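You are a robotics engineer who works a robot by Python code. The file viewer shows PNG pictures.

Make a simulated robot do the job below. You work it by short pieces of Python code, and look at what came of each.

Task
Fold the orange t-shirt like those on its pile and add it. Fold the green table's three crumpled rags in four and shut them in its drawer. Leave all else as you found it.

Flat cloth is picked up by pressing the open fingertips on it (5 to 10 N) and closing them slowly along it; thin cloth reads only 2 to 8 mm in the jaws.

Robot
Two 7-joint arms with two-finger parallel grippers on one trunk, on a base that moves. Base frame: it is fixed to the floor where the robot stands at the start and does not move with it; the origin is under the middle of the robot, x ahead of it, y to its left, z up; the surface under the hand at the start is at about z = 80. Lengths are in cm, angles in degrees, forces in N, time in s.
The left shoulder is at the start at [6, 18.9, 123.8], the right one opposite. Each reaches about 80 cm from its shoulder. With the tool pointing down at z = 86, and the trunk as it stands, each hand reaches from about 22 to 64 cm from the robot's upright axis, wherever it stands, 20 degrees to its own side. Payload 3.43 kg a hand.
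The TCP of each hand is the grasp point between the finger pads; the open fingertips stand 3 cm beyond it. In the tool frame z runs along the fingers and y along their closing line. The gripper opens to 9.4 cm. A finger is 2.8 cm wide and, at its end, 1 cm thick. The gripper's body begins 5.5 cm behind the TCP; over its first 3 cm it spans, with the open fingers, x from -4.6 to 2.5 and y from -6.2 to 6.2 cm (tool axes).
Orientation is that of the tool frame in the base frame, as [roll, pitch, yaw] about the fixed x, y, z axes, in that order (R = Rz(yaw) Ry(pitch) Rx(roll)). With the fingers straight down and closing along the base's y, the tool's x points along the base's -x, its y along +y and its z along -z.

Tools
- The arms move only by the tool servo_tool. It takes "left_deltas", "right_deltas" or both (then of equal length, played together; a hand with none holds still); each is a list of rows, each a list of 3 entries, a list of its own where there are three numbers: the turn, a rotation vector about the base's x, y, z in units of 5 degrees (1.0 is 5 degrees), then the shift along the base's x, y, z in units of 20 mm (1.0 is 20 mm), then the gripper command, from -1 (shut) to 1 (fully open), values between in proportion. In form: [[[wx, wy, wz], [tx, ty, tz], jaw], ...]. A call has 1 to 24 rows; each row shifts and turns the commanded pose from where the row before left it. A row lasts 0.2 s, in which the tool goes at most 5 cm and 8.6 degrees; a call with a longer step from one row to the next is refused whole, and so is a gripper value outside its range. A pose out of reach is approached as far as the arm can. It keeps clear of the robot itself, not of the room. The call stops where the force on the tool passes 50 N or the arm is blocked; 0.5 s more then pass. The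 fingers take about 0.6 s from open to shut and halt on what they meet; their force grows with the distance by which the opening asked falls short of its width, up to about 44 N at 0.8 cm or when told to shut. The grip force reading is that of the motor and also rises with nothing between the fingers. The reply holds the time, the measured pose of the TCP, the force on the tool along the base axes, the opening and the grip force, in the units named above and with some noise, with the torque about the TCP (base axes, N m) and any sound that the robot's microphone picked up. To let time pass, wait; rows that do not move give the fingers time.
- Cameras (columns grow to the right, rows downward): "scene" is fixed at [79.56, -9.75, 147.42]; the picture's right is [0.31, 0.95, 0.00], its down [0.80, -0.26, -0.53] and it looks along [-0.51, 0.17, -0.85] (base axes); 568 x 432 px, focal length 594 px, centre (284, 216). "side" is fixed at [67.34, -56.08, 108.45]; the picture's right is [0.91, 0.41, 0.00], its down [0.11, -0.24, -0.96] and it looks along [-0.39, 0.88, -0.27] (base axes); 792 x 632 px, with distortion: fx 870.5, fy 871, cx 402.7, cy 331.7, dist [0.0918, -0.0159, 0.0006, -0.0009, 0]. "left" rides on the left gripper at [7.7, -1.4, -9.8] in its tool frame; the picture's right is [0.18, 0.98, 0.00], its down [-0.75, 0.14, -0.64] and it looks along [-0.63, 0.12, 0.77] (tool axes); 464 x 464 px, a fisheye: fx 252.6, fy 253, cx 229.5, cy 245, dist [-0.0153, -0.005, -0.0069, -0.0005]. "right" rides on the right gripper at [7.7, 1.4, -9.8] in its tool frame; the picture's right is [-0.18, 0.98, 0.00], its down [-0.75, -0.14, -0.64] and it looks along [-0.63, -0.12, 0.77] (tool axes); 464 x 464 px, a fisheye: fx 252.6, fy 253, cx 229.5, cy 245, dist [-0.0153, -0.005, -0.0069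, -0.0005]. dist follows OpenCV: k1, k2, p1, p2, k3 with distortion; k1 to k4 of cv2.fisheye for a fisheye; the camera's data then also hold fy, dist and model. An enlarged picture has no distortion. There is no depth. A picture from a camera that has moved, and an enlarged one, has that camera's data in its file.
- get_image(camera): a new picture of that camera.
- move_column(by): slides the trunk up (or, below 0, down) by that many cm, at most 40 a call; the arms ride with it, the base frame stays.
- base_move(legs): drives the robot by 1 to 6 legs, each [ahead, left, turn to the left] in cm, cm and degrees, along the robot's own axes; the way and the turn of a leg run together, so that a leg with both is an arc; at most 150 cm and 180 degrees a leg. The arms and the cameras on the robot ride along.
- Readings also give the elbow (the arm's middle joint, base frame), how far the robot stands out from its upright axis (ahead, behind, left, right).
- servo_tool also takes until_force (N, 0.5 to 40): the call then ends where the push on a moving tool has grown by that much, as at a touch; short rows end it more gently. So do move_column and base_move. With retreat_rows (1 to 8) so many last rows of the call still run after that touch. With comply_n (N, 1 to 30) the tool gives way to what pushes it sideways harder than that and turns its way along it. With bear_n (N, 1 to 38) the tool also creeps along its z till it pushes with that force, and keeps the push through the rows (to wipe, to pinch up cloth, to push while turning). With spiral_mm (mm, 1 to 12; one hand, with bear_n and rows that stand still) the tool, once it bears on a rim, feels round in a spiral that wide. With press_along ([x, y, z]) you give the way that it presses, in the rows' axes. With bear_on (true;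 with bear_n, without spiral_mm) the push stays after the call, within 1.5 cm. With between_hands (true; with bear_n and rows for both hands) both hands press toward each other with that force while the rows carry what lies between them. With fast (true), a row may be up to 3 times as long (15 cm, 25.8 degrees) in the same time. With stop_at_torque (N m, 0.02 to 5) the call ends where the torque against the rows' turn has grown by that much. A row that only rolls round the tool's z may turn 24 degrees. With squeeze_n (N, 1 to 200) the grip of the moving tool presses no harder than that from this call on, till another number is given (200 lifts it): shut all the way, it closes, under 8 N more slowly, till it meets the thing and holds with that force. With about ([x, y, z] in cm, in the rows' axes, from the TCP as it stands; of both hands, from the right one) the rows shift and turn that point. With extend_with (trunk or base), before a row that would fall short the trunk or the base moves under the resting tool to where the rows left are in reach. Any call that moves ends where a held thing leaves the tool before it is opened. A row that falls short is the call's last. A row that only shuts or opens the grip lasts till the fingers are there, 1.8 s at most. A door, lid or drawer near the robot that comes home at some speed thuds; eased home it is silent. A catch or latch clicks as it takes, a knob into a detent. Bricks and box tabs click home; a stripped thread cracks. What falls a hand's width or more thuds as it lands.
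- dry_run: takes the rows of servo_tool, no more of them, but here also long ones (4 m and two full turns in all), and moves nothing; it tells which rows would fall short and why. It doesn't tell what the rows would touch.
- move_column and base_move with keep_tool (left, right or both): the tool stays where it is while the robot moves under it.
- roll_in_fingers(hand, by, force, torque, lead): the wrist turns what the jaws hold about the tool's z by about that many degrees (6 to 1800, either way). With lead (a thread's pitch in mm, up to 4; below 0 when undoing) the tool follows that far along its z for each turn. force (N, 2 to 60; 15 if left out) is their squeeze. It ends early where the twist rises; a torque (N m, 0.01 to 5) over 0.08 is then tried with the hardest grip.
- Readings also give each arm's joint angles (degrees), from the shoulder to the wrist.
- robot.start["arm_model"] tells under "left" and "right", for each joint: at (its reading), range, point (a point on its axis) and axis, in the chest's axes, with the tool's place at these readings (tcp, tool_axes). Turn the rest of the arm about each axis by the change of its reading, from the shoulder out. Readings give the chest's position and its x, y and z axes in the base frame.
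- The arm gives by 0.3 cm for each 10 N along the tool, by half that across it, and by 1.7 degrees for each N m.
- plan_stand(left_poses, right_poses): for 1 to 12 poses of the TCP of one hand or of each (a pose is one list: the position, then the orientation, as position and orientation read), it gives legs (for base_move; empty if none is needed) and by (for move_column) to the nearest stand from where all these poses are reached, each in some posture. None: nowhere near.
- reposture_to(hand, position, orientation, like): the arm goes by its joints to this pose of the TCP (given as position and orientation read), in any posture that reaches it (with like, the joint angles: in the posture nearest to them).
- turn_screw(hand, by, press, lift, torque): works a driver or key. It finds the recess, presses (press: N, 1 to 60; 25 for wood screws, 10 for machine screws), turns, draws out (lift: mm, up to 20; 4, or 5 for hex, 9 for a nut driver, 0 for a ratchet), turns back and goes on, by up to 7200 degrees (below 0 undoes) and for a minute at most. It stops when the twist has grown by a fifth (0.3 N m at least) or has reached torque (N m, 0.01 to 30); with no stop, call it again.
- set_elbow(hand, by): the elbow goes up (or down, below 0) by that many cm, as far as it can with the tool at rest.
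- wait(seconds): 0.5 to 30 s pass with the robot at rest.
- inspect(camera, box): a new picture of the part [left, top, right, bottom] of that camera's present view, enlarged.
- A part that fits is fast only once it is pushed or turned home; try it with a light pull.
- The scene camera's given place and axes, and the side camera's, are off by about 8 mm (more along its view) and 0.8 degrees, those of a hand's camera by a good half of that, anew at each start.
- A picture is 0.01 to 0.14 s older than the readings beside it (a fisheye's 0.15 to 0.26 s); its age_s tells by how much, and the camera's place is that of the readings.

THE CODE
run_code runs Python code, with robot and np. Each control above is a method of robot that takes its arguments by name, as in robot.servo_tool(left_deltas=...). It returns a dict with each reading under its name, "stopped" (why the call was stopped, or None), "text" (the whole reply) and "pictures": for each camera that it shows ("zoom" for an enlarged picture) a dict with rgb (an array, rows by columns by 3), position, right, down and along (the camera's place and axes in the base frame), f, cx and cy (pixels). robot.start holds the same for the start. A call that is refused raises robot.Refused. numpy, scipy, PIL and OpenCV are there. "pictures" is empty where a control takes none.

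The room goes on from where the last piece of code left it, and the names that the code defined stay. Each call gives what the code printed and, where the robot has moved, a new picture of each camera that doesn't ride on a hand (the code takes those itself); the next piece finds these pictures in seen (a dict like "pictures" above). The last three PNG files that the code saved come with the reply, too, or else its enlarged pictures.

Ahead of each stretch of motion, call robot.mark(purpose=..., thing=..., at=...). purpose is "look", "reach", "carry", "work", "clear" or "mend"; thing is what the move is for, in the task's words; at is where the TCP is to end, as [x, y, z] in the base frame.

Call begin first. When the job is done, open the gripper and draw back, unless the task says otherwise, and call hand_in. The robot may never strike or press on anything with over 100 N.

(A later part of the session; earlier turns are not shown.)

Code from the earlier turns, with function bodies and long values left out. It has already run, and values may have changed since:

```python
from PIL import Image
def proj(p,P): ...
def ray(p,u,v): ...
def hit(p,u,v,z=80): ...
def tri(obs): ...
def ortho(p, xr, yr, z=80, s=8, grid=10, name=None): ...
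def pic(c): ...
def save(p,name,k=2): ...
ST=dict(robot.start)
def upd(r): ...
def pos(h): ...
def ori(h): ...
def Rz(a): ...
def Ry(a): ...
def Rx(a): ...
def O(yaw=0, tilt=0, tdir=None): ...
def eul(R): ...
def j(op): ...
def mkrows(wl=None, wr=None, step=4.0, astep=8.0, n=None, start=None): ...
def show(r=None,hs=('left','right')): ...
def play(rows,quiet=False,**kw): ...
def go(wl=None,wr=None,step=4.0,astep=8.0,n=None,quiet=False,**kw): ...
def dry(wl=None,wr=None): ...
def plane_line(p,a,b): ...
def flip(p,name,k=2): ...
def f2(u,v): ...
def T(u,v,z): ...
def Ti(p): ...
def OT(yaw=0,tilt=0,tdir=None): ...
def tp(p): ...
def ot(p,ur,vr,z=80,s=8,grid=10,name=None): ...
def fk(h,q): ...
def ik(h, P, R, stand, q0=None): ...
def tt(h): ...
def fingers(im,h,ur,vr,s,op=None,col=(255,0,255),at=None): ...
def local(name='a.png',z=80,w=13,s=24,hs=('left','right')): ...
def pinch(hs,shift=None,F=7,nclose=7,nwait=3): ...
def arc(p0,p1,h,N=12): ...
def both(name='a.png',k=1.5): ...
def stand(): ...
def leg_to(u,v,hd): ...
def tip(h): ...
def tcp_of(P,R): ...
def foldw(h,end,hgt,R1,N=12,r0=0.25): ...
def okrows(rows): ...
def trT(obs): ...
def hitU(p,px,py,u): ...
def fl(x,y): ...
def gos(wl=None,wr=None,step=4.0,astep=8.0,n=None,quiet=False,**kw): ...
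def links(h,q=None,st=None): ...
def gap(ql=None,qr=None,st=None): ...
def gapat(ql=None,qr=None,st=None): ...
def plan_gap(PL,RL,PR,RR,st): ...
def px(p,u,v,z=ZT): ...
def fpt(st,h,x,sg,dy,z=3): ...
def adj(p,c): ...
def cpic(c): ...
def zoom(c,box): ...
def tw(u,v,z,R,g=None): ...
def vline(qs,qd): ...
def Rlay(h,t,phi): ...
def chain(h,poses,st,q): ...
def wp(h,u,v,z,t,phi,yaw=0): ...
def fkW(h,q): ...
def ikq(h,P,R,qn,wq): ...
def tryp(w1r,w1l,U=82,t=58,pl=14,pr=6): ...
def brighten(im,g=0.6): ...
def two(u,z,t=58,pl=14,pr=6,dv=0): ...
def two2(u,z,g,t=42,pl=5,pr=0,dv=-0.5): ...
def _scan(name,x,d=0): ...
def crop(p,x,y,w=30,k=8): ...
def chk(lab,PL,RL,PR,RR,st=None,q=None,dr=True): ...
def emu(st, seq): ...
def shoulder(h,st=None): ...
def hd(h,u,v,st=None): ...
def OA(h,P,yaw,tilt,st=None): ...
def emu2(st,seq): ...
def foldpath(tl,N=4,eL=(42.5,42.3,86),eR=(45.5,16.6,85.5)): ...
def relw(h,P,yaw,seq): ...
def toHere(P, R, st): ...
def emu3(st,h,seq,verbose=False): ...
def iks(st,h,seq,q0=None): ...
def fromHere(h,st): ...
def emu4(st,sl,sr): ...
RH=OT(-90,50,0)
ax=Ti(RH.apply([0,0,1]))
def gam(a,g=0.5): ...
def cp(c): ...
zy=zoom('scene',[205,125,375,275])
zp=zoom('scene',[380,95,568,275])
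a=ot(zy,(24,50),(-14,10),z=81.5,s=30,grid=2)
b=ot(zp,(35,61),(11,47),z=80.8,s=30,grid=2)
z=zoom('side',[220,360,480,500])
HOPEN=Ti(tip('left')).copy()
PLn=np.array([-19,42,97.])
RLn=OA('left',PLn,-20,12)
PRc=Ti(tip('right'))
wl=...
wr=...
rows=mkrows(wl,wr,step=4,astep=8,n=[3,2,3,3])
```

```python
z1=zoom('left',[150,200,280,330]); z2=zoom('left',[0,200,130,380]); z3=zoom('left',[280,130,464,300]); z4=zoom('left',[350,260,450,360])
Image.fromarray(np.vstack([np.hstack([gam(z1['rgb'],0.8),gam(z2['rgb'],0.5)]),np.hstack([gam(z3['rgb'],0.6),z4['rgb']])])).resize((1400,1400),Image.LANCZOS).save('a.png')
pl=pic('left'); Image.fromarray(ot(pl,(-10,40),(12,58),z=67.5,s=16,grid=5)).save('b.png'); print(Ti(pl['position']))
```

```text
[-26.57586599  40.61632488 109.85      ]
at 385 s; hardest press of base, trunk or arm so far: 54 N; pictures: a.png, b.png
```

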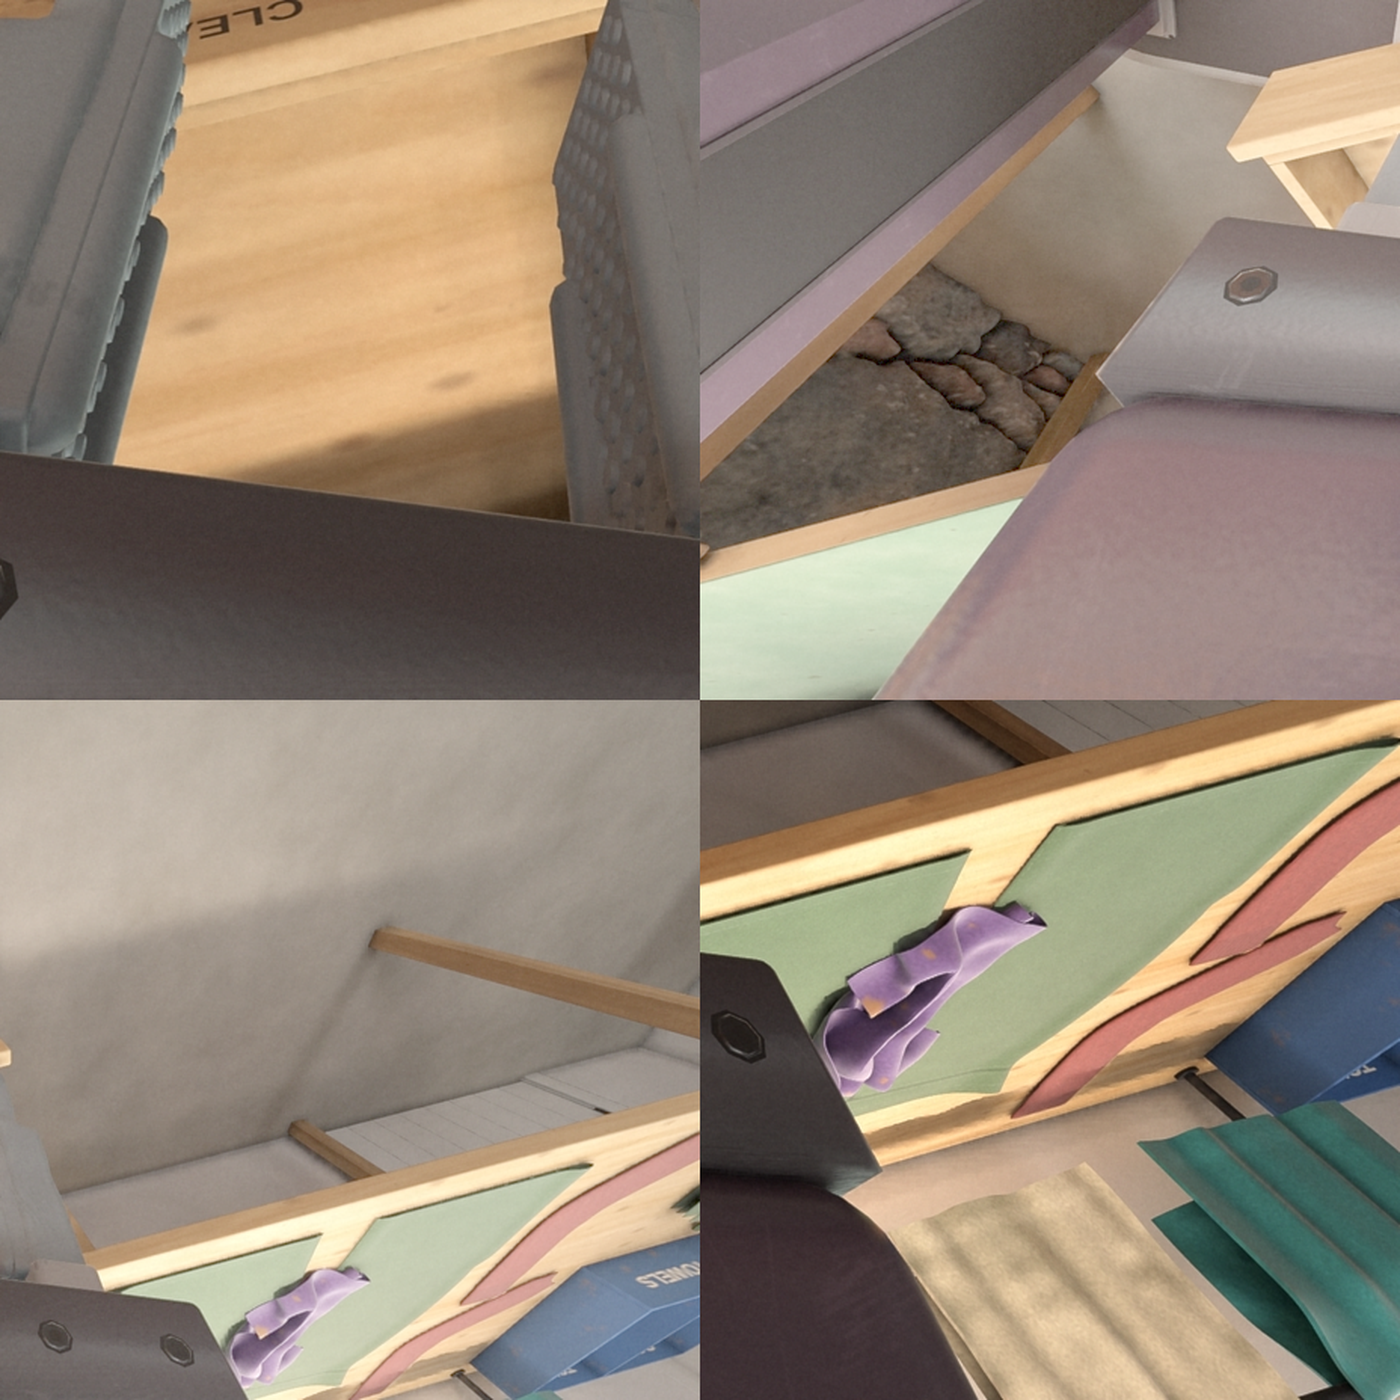

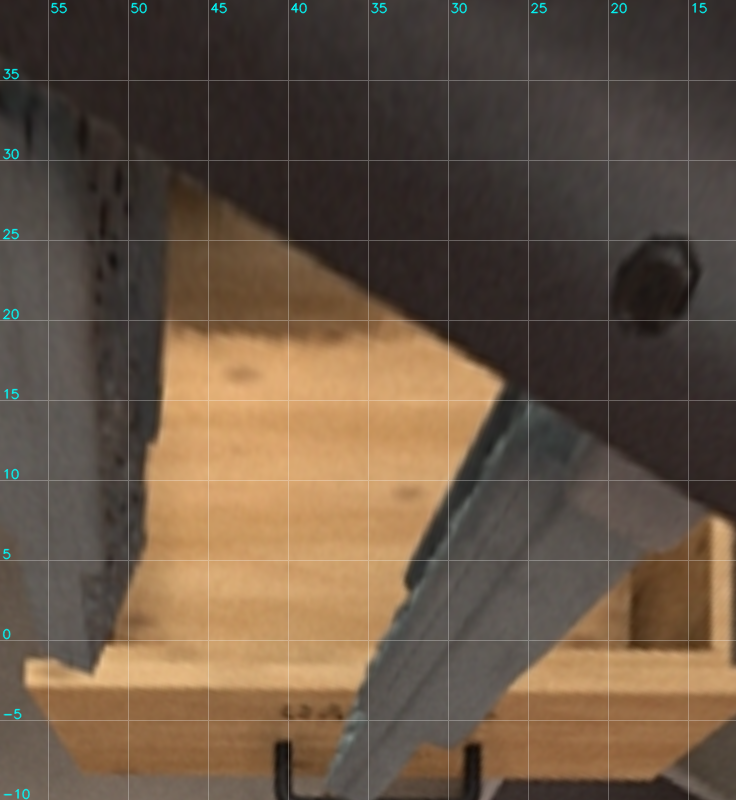

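```python
RP=OT(177.5)
gos(None,[tw(45.6,28.7,82.0,RP,j(5.6)),tw(45.6,28.7,80.8,RP,j(5.6))],step=2.5,n=[3,2])
robot.mark(purpose='work',thing='pink rag',at=T(45.6,28.7,83.5).tolist())
r=pinch(['right'],F=7,nclose=7,nwait=2); print(Ti(tip('right')))
save(pic('right'),'a.png',1.6); save(zoom('side',[400,260,640,420]),'b.png',1.3)
```

```text
right [41.4 34.4 83.8] [-180.    0.    5.] F [-0.1, -0.3, -0.2] op 5.59 g 0.0
stopped: None | t 387.1 base [-4.93, -2.03, 67.3] chest z 122.26
right [41.5 34.5 83.7] [-180.   -0.    5.] F [-0.4, -0.9, 7.0] op 0.81 g 4.3
stopped: None | t 395.7 base [-4.93, -2.03, 67.3] chest z 122.28
[45.61630823 28.77292785 80.73001828]
at 396 s; hardest press of base, trunk or arm so far: 54 N; pictures: scene, side, a.png, b.png
```

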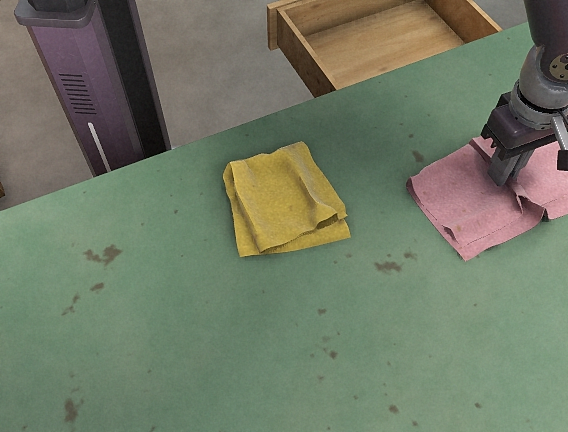

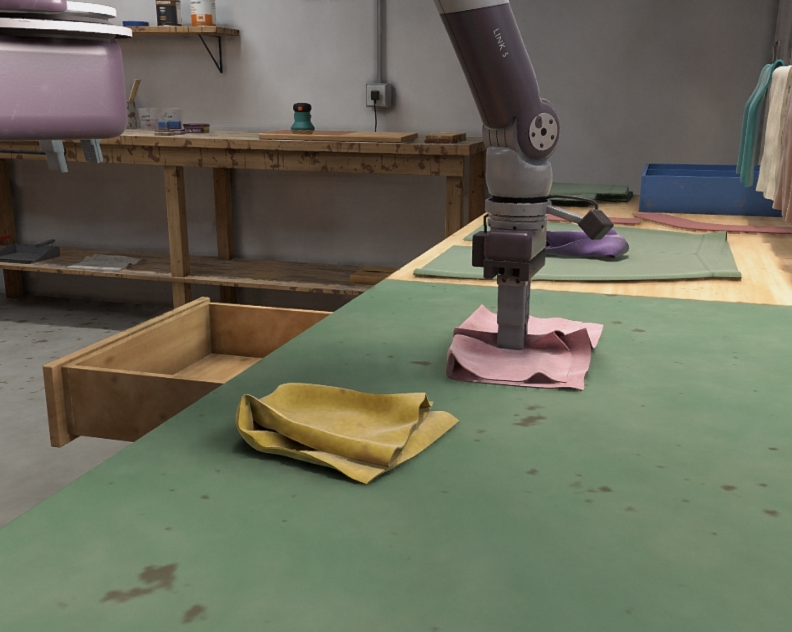

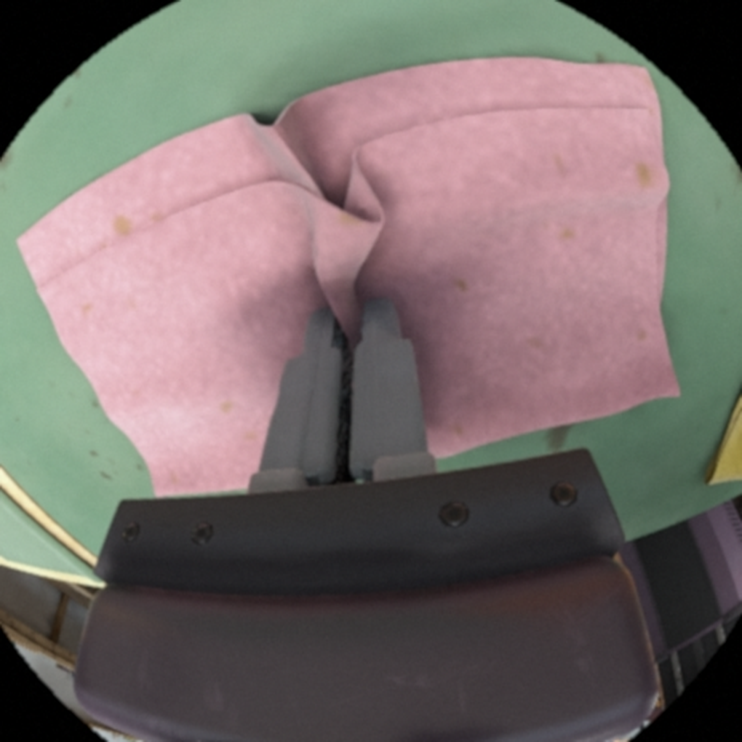

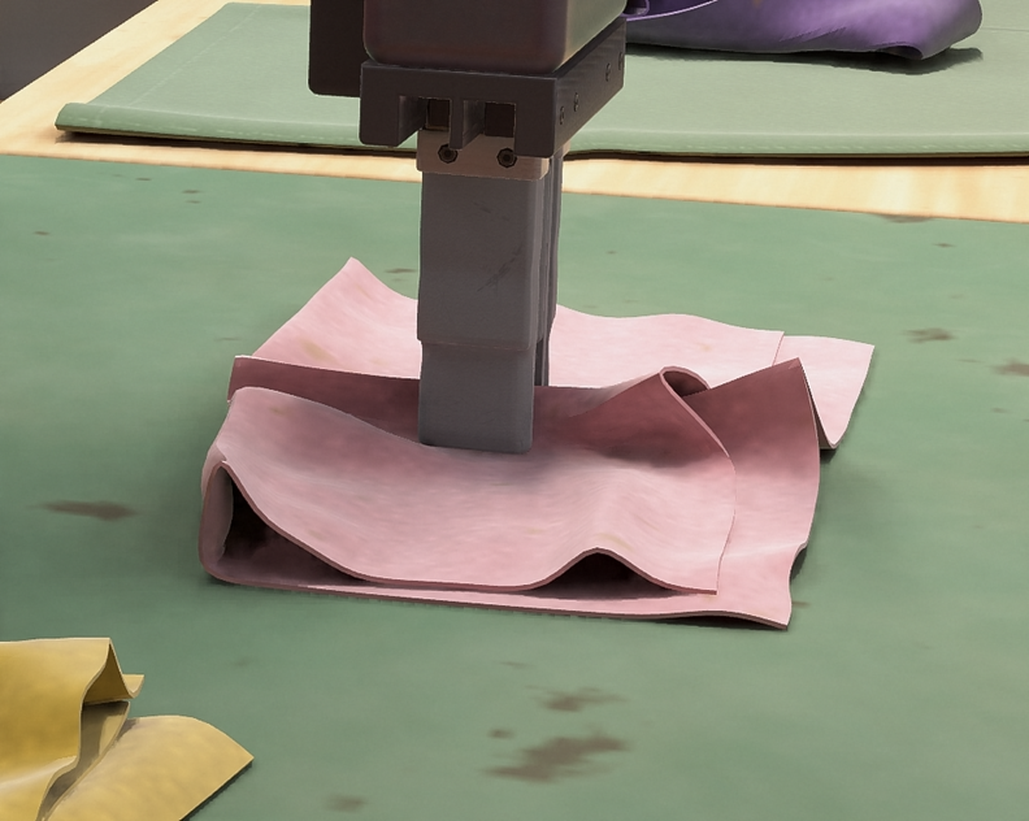

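```python
robot.mark(purpose='work',thing='pink rag',at=T(45.6,28.7,99).tolist())
gos(None,[tw(45.6,28.7,81.3,RP,-1),tw(45.6,28.7,88,RP,-1),tw(45.6,28.7,96,RP,-1)],step=1.5,n=[2,4,4])
save(pic('right'),'a.png',1.6); save(zoom('side',[380,180,660,420]),'b.png',1.3)
```

```text
right [41.4 34.4 98.8] [-180.    0.    5.] F [-0.3, -0.2, -0.4] op 0.44 g 39.2
stopped: None | t 398.9 base [-4.93, -2.03, 67.3] chest z 122.26
at 399 s; hardest press of base, trunk or arm so far: 54 N; pictures: scene, side, a.png, b.png
```

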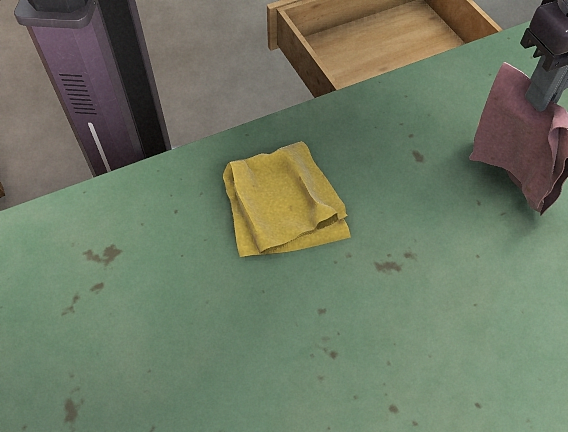

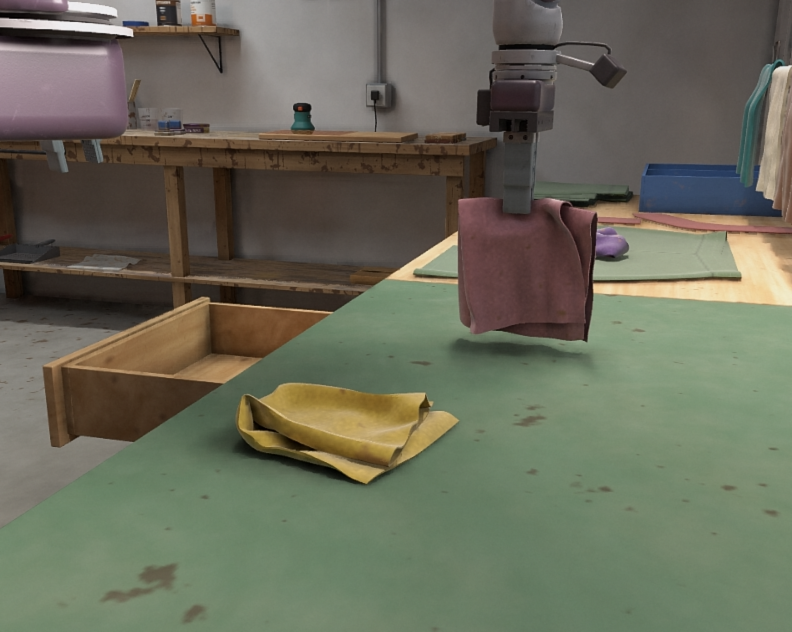

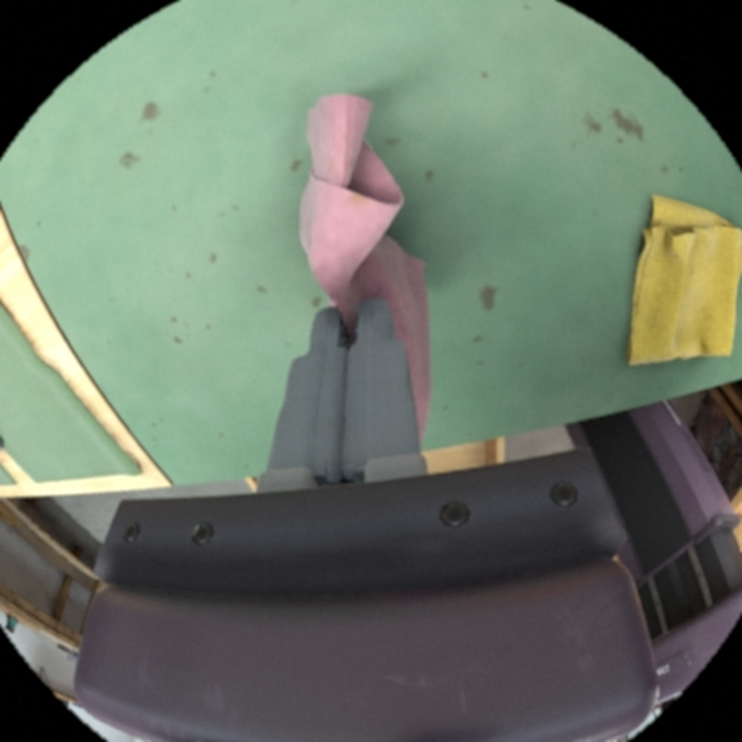

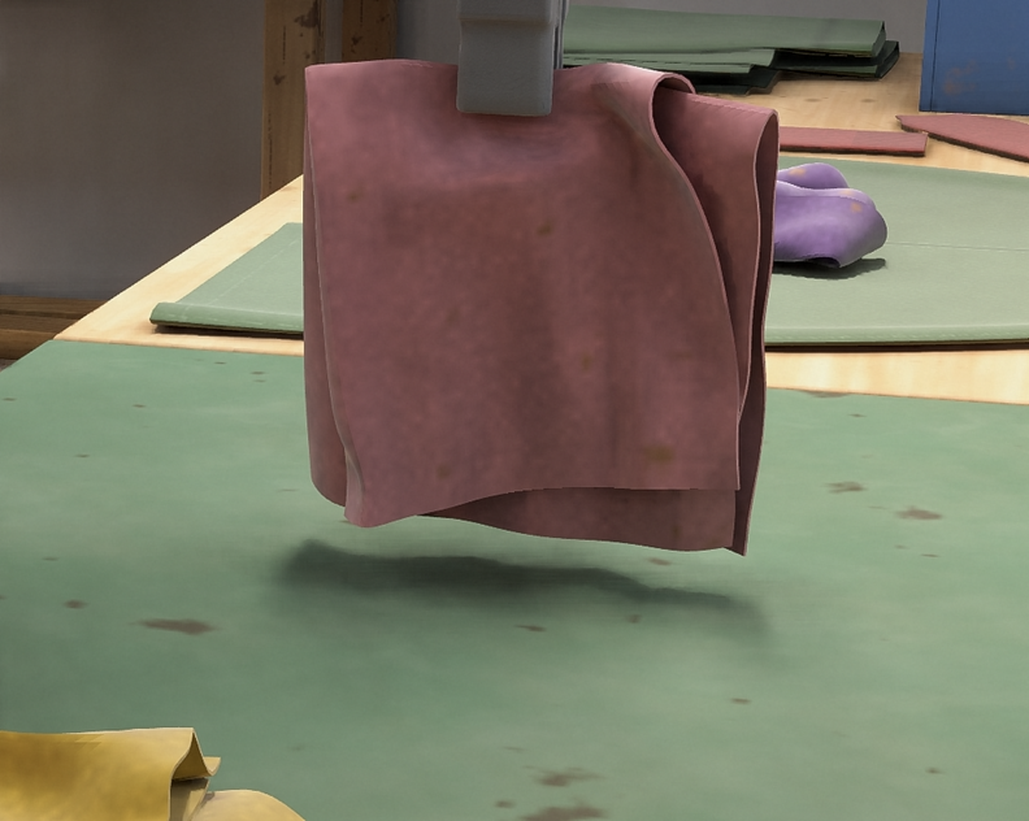

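```python
st=stand().copy(); st[3]-=8
R9=OT(90)
seq=[((15.5,45,88),R9),((15.5,45,82),R9),((10,45,79.5),R9),((4,45,75),R9),((0,45,71),R9),((-2.3,45,69.3),R9),((-2.3,45,80),R9),((12,30,90),R9),((29,-1,90),R9),((29,-1,80.5),R9),((29,-1,97),R9),((22,20,97),R9),((15.5,27,96),R9),((15.5,27,82),R9),((-2.3,27,69.3),R9)]
print(emu4(st,None,seq))
for x in iks(st,'right',seq): print(x)
w=[tw(32,37,96.5,OT(135),-1),tw(15.5,45,96,R9,-1)]
print(okrows(mkrows(None,w,step=2.5,astep=6)))
```

```text
right hand would fall short: row 9, 10, 11, 12 (row 9: the arm would meet the robot's body; short by 16.3 cm and 0.0 degrees; another posture of the arm reaches the last pose; with extend_with the robot looks for a place from which the rows are in reach)
(0.0, [-29.0, 60.0, -1.0, 76.0, 0.0, 46.0, -2.0])
(0.0, [-29.0, 67.0, 1.0, 72.0, 0.0, 41.0, -2.0])
(0.0, [-35.0, 70.0, 2.0, 69.0, 0.0, 40.0, 5.0])
(0.2, [-41.0, 82.0, -7.0, 66.0, 0.0, 39.0, 11.0])
(0.0, [-46.0, 86.0, 5.0, 45.0, 0.0, 44.0, 15.0])
(0.0, [-48.0, 93.0, 1.0, 39.0, 0.0, 47.0, 18.0])
(0.0, [-48.0, 71.0, 8.0, 54.0, 0.0, 47.0, 18.0])
(0.0, [-34.0, 19.0, 35.0, 98.0, 0.0, 28.0, 3.0])
(0.0, [42.0, -0.0, 38.0, 143.0, 8.0, -1.0, -79.0])
(0.0, [42.0, 20.0, 53.0, 127.0, 0.0, -20.0, -72.0])
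(0.2, [42.0, -16.0, 29.0, 145.0, -0.0, 22.0, -72.0])
(0.1, [-13.0, 3.0, 24.0, 125.0, 0.0, 28.0, -17.0])
(0.0, [-28.0, 16.0, 18.0, 115.0, 0.0, 31.0, -2.0])
(0.0, [-28.0, 38.0, 23.0, 110.0, 0.0, 9.0, -3.0])
(0.0, [-57.0, 64.0, 20.0, 89.0, 1.0, 6.0, 26.0])
True
at 400 s; hardest press of base, trunk or arm so far: 54 N; pictures: scene, side
```

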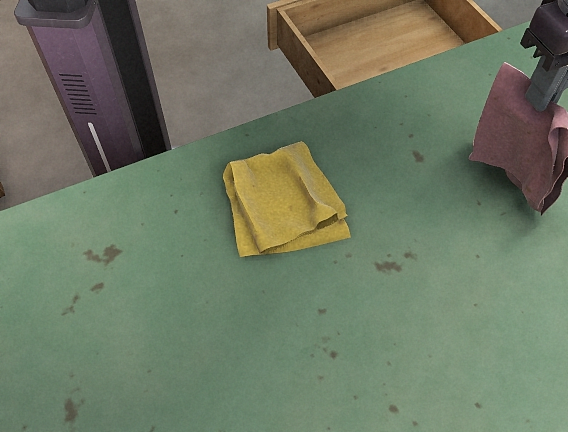

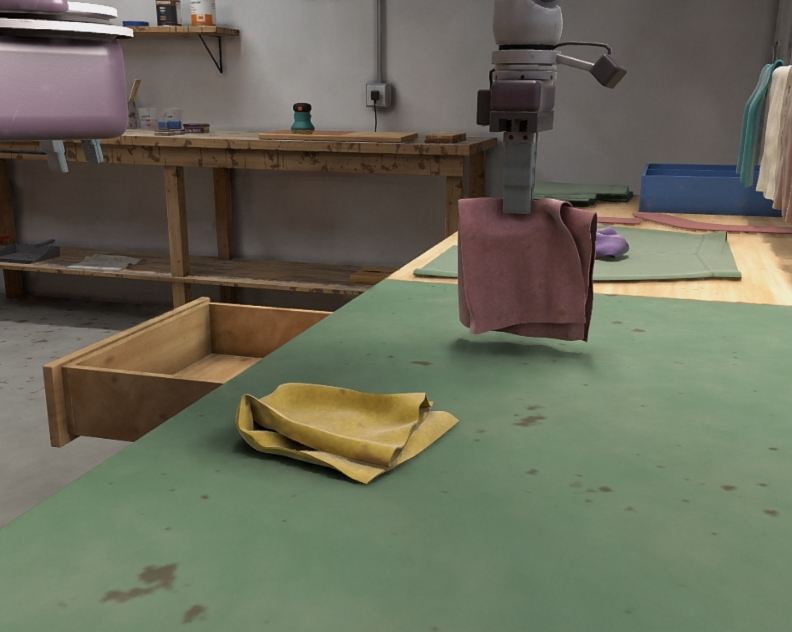

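```python
robot.mark(purpose='carry',thing='pink rag',at=T(-2.3,45,72.3).tolist())
gos(None,w,step=2.5,astep=6)
r=upd(robot.move_column(by=-8)); show(r); print(Ti(tip('right')))
both('c.png'); save(zoom('side',[150,200,430,424]),'b.png',1.3)
```

```text
right [ 9.5 46.6 98.9] [180.  -0. -82.] F [-0.2, -0.2, -0.8] op 0.41 g 38.2
stopped: None | t 404.3 base [-4.93, -2.03, 67.3] chest z 122.27
left [-24.2  38.5  92. ] [169.  -4. 168.] F [-0.5, -0.9, -0.4] op 4.55 g 0.1
right [ 9.5 46.6 91. ] [180.  -0. -82.] F [-0.2, -0.3, -0.6] op 0.41 g 38.7
stopped: None | t 405.9 base [-4.93, -2.03, 67.3] chest z 114.42
[15.50070758 44.95475398 87.96002285]
at 406 s; hardest press of base, trunk or arm so far: 54 N; pictures: scene, side, c.png, b.png
```

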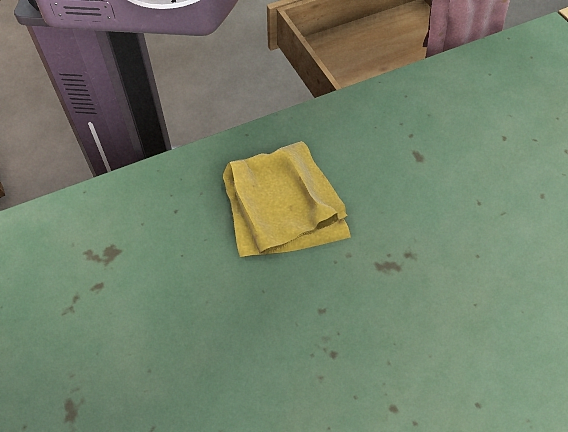

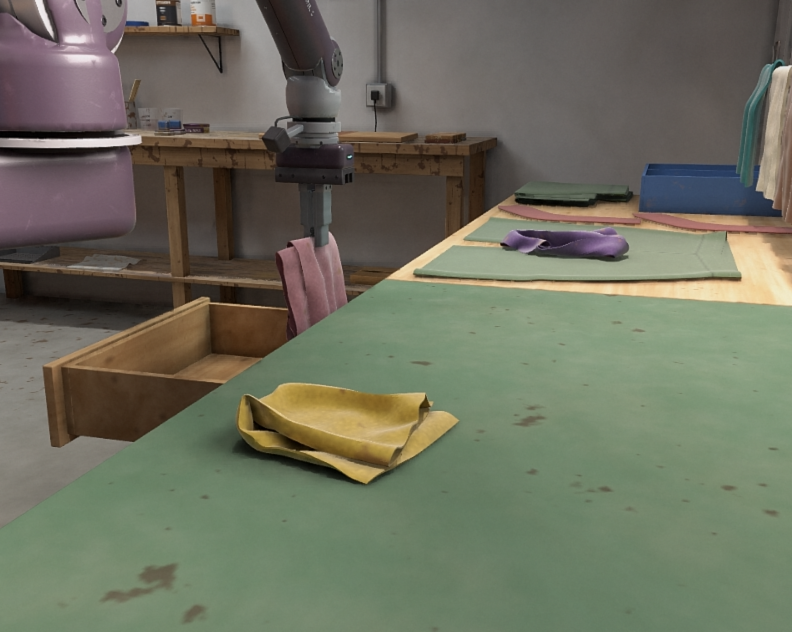

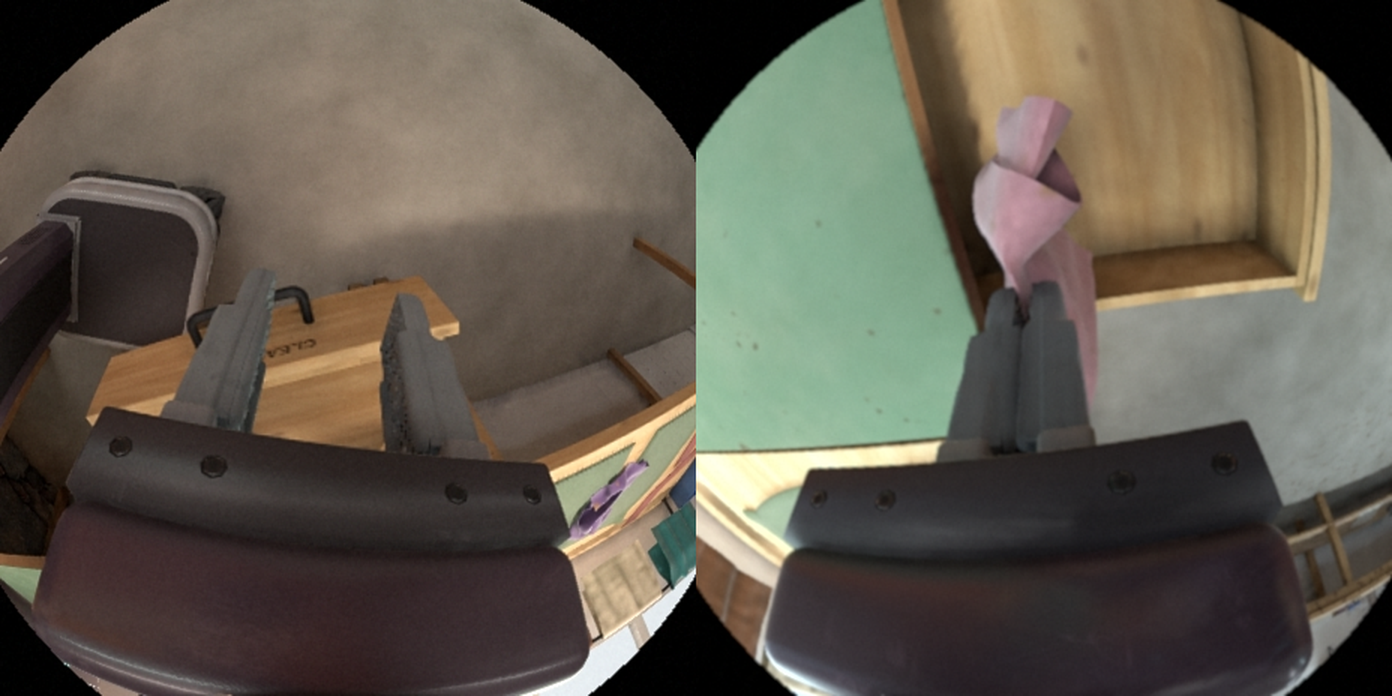

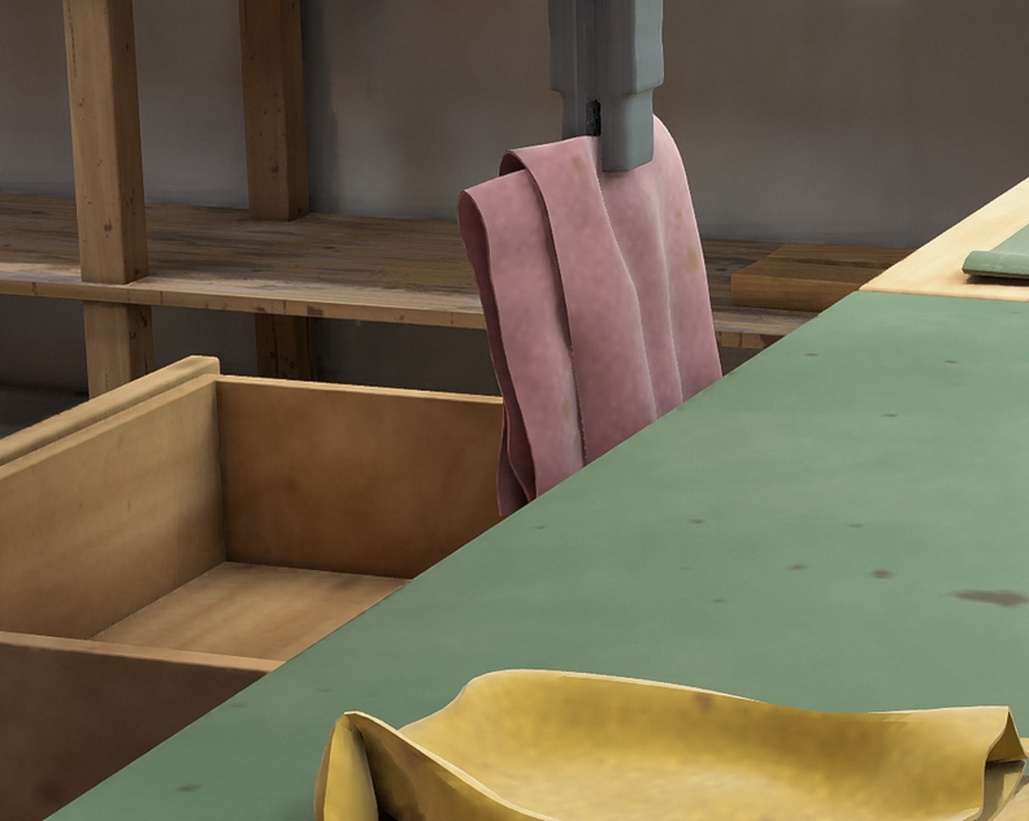

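```python
pr=pic('right')
zc=zoom('right',[340,130,430,220]); save(zc,'a.png',1.6)
Image.fromarray(np.hstack([ot(pr,(-10,24),(30,58),z=z_,s=20,grid=2) for z_ in (75.5,67.5)])).save('b.png')
```

```text
at 406 s; hardest press of base, trunk or arm so far: 54 N; pictures: a.png, b.png
```

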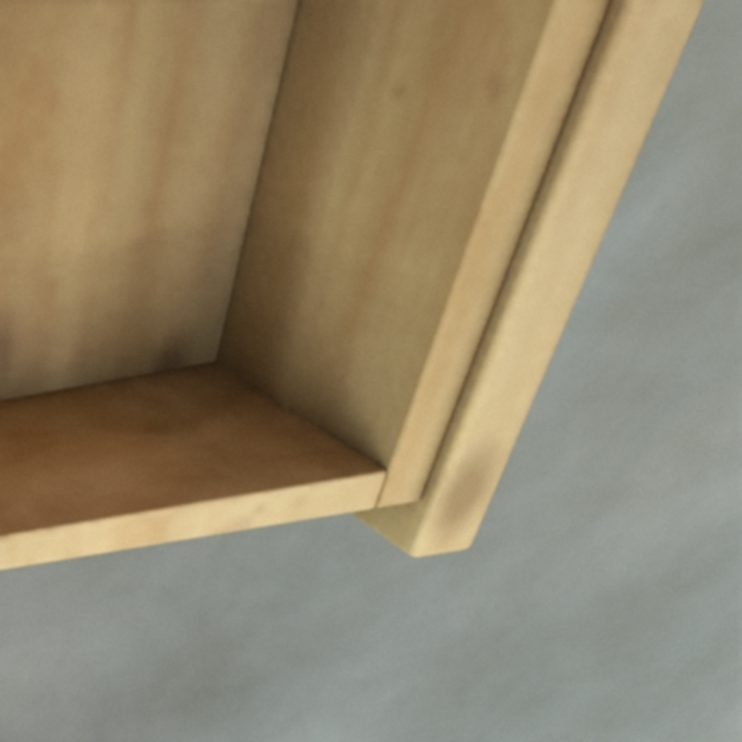

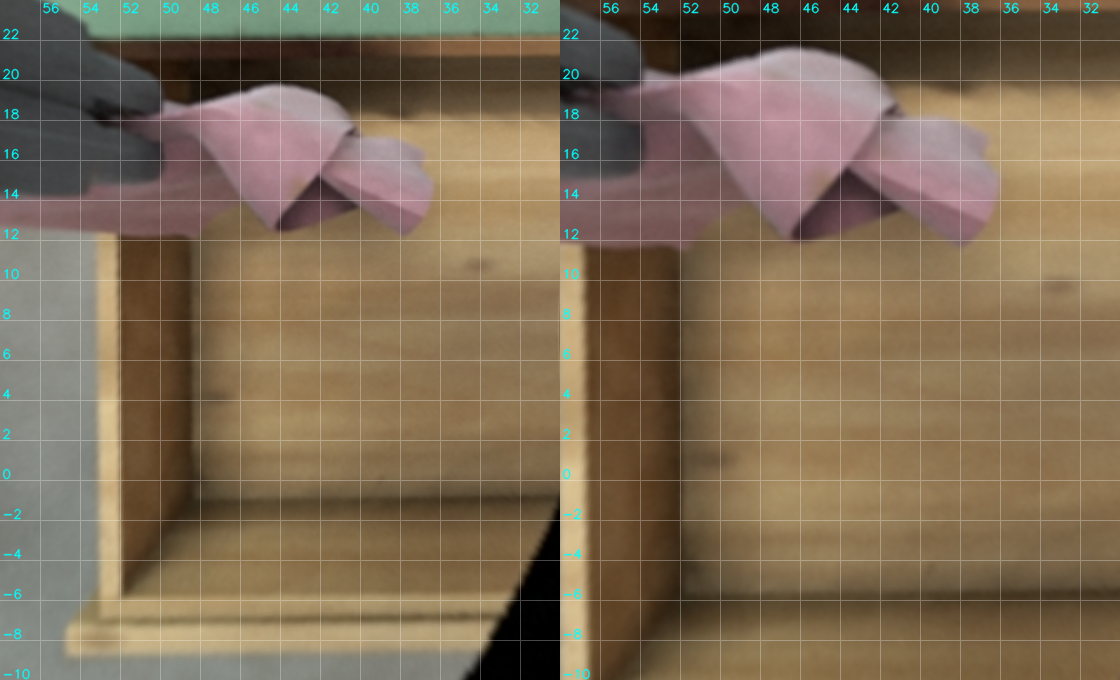

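```python
gos(None,[tw(16.5,44.6,82,R9,-1),tw(15,44.6,79.2,R9,-1),tw(11,44.6,78.3,R9,-1),tw(7,44.6,75.7,R9,-1)],step=1.5)
save(pic('right'),'a.png',1.6); save(zoom('side',[130,230,380,430]),'b.png',1.3); save(zoom('scene',[340,0,500,90]),'c.png',1.8)
```

```text
right [ 1.1 45.1 78.8] [180.   0. -83.] F [0.0, -0.2, -0.4] op 0.41 g 39.1
stopped: None | t 409.7 base [-4.93, -2.03, 67.3] chest z 114.42
at 410 s; hardest press of base, trunk or arm so far: 54 N; pictures: scene, side, a.png, b.png, c.png
```

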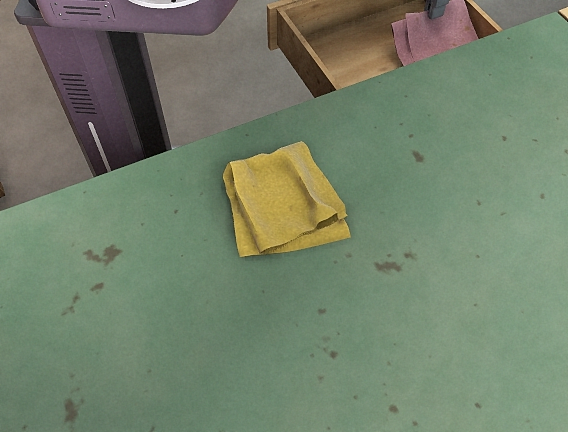

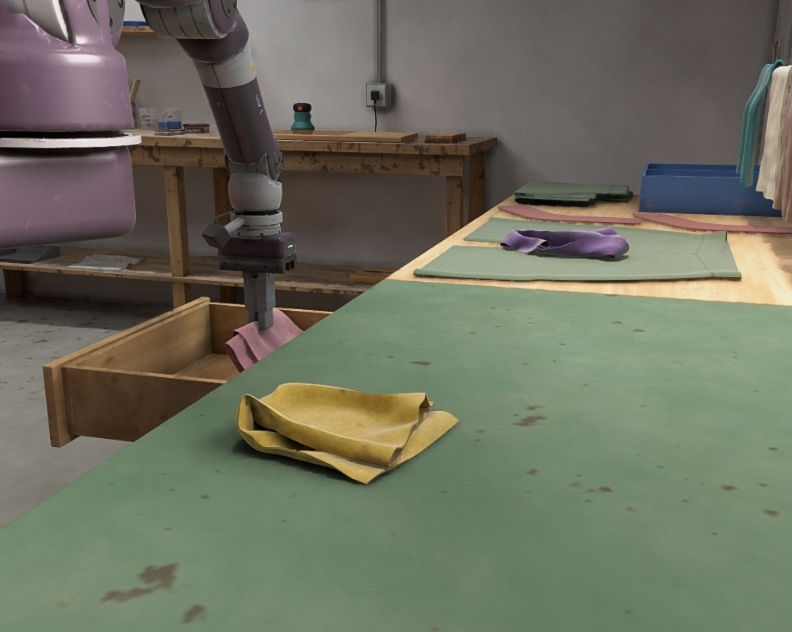

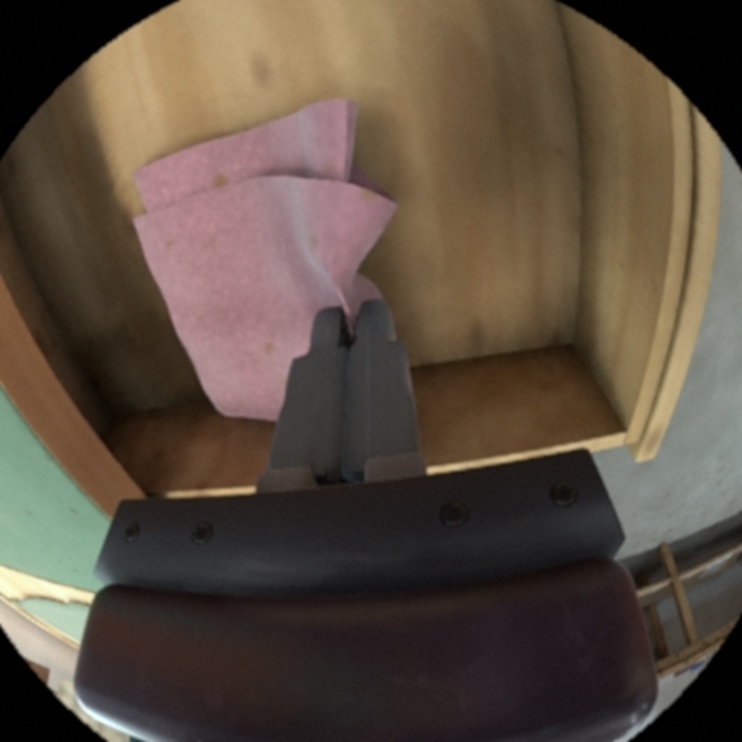

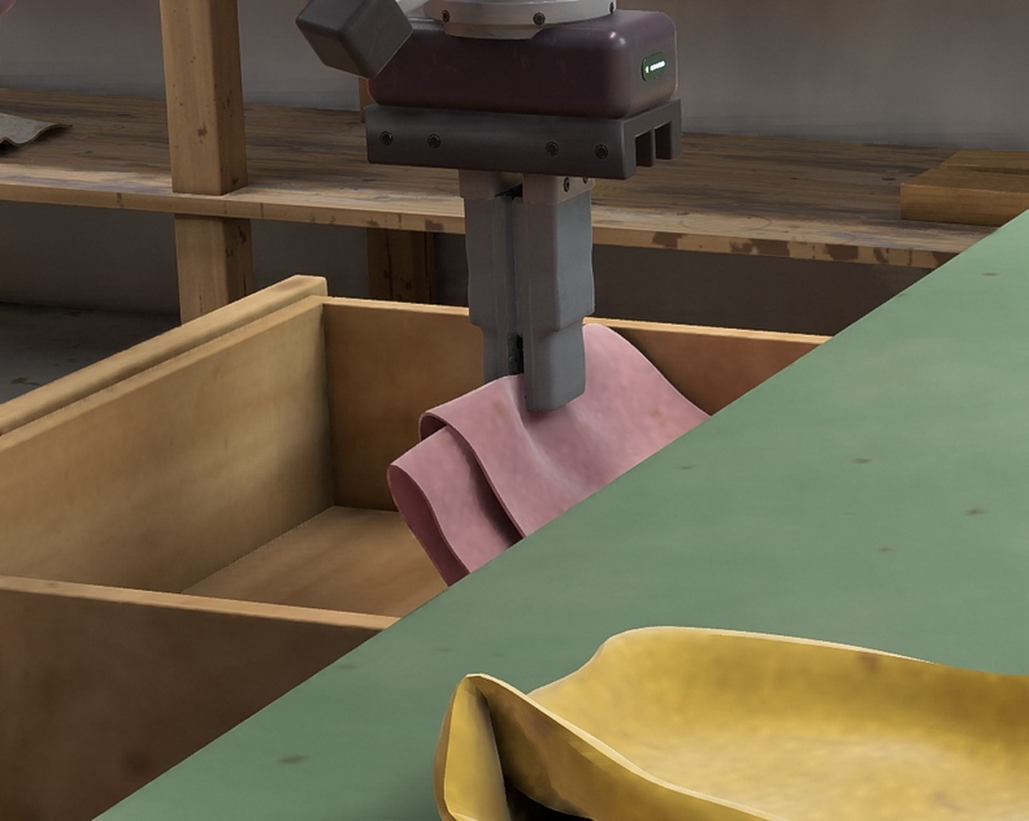

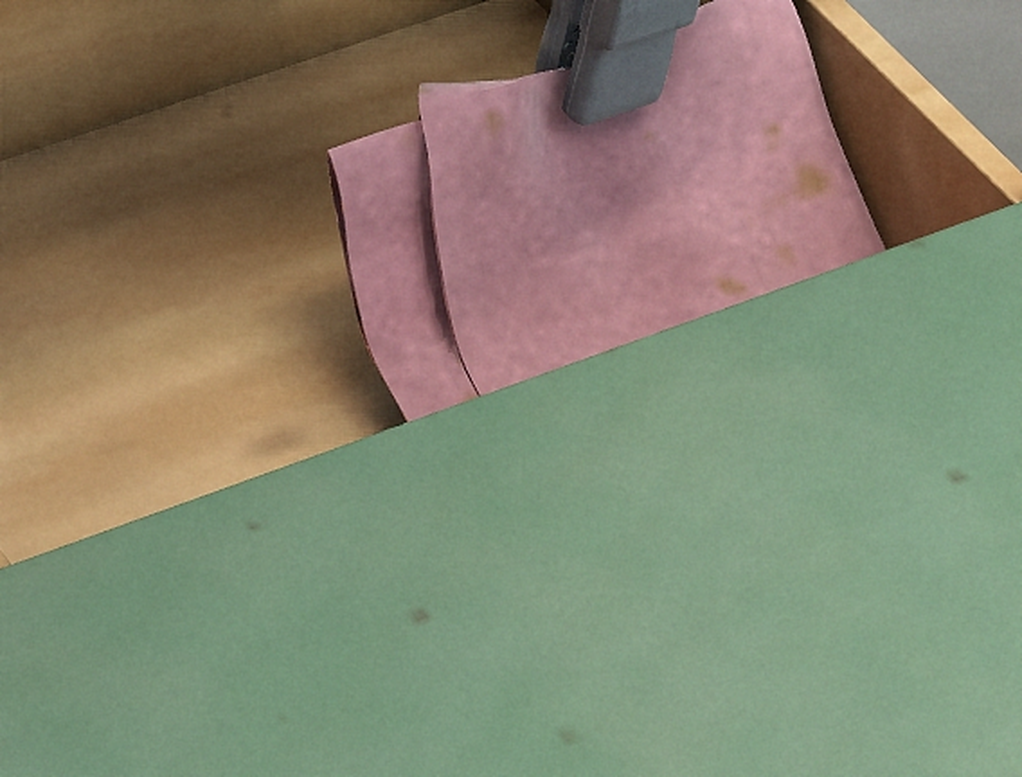

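```python
gos(None,[tw(2,44.6,72,R9,-1),tw(-1.5,44.6,69.3,R9,-1)],step=1.5)
save(pic('right'),'a.png',1.6); save(zoom('scene',[320,0,480,90]),'c.png',1.8)
```

```text
right [-7.4 44.  72.4] [-180.   -0.  -83.] F [0.6, -0.1, 2.2] op 0.41 g 38.6
stopped: None | t 411.7 base [-4.93, -2.03, 67.3] chest z 114.44
at 412 s; hardest press of base, trunk or arm so far: 54 N; pictures: scene, side, a.png, c.png
```

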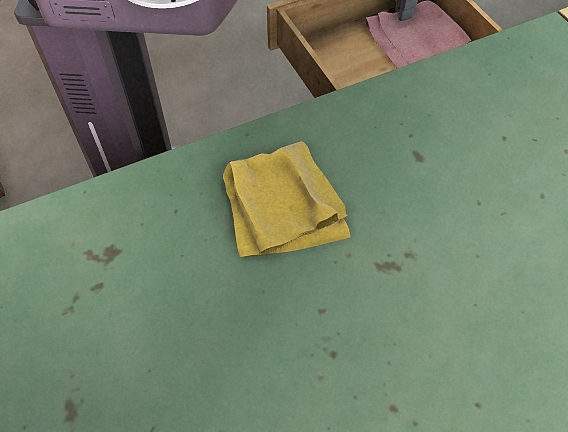

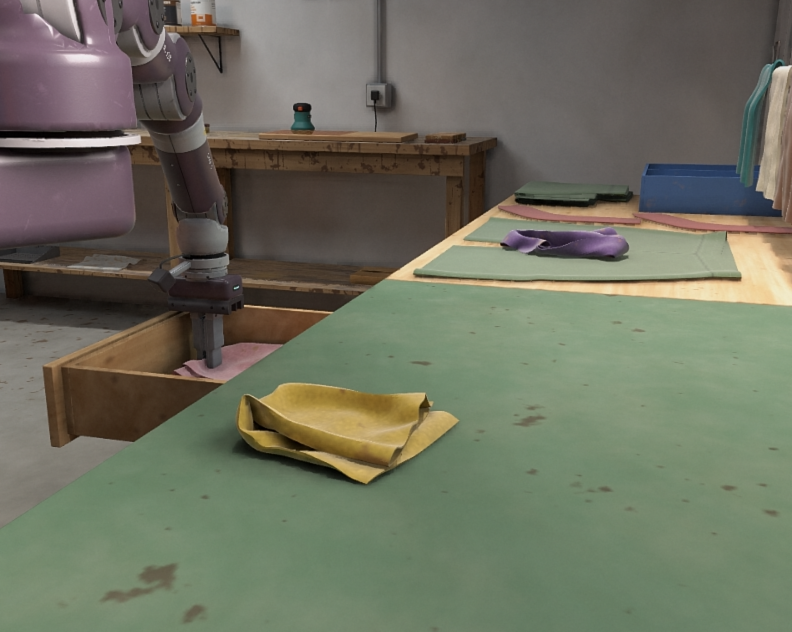

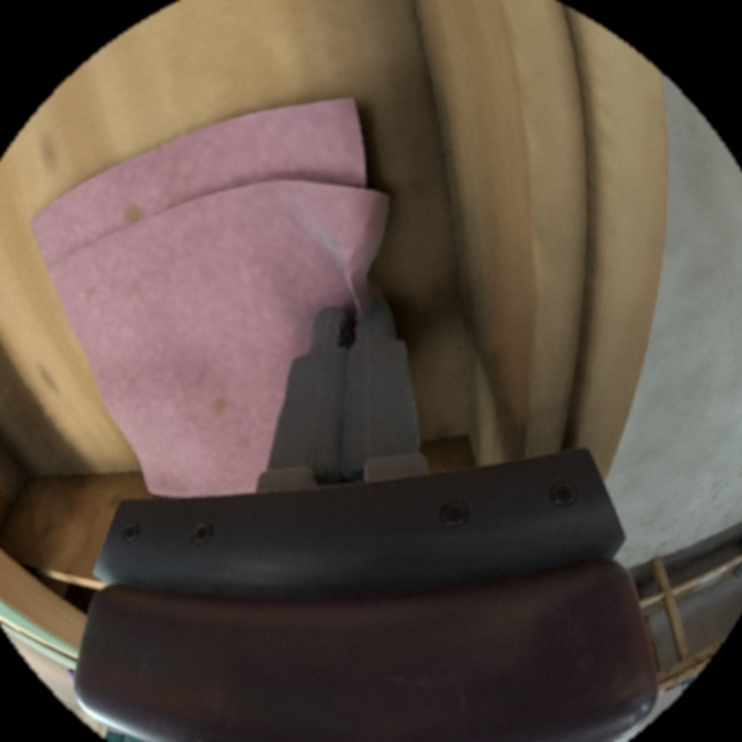

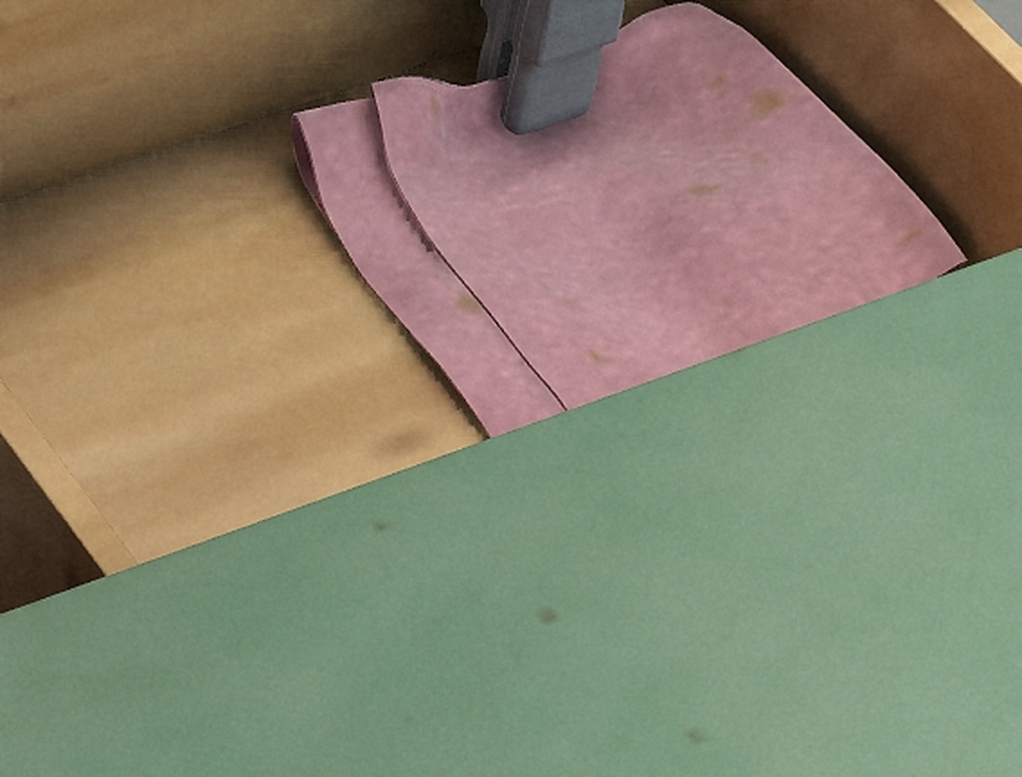

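```python
s0=stand()
Y=np.array([29.9,0.0])
for d in [(0,0,0,0),(0,0,0,6),(0,0,-8,0),(0,0,-12,0),(-2,-2,-5,0),(0,0,-8,4),(-3,-3,0,0)]:
    st=s0+d
    seq=[((-1.5,40,84),R9),((14,25,90),R9),((27,12,90),R9),((*Y,88),R9),((*Y,80.5),R9),((*Y,97),R9),((24,16,97),R9),((16,27.5,96),R9),((16,27.5,82),R9),((-1.5,27.5,69.3),R9)]
    print(d,emu4(st,None,seq)[:150])
```

```text
(0, 0, 0, 0) ok
(0, 0, 0, 6) ok
(0, 0, -8, 0) ok
(0, 0, -12, 0) right hand would fall short: row 1 (row 1: the arm would meet the other arm; short by 0.4 cm and 0.0 degrees; another posture of the arm reaches the l
(-2, -2, -5, 0) ok
(0, 0, -8, 4) ok
(-3, -3, 0, 0) ok
at 412 s; hardest press of base, trunk or arm so far: 54 N; pictures: scene, side
```

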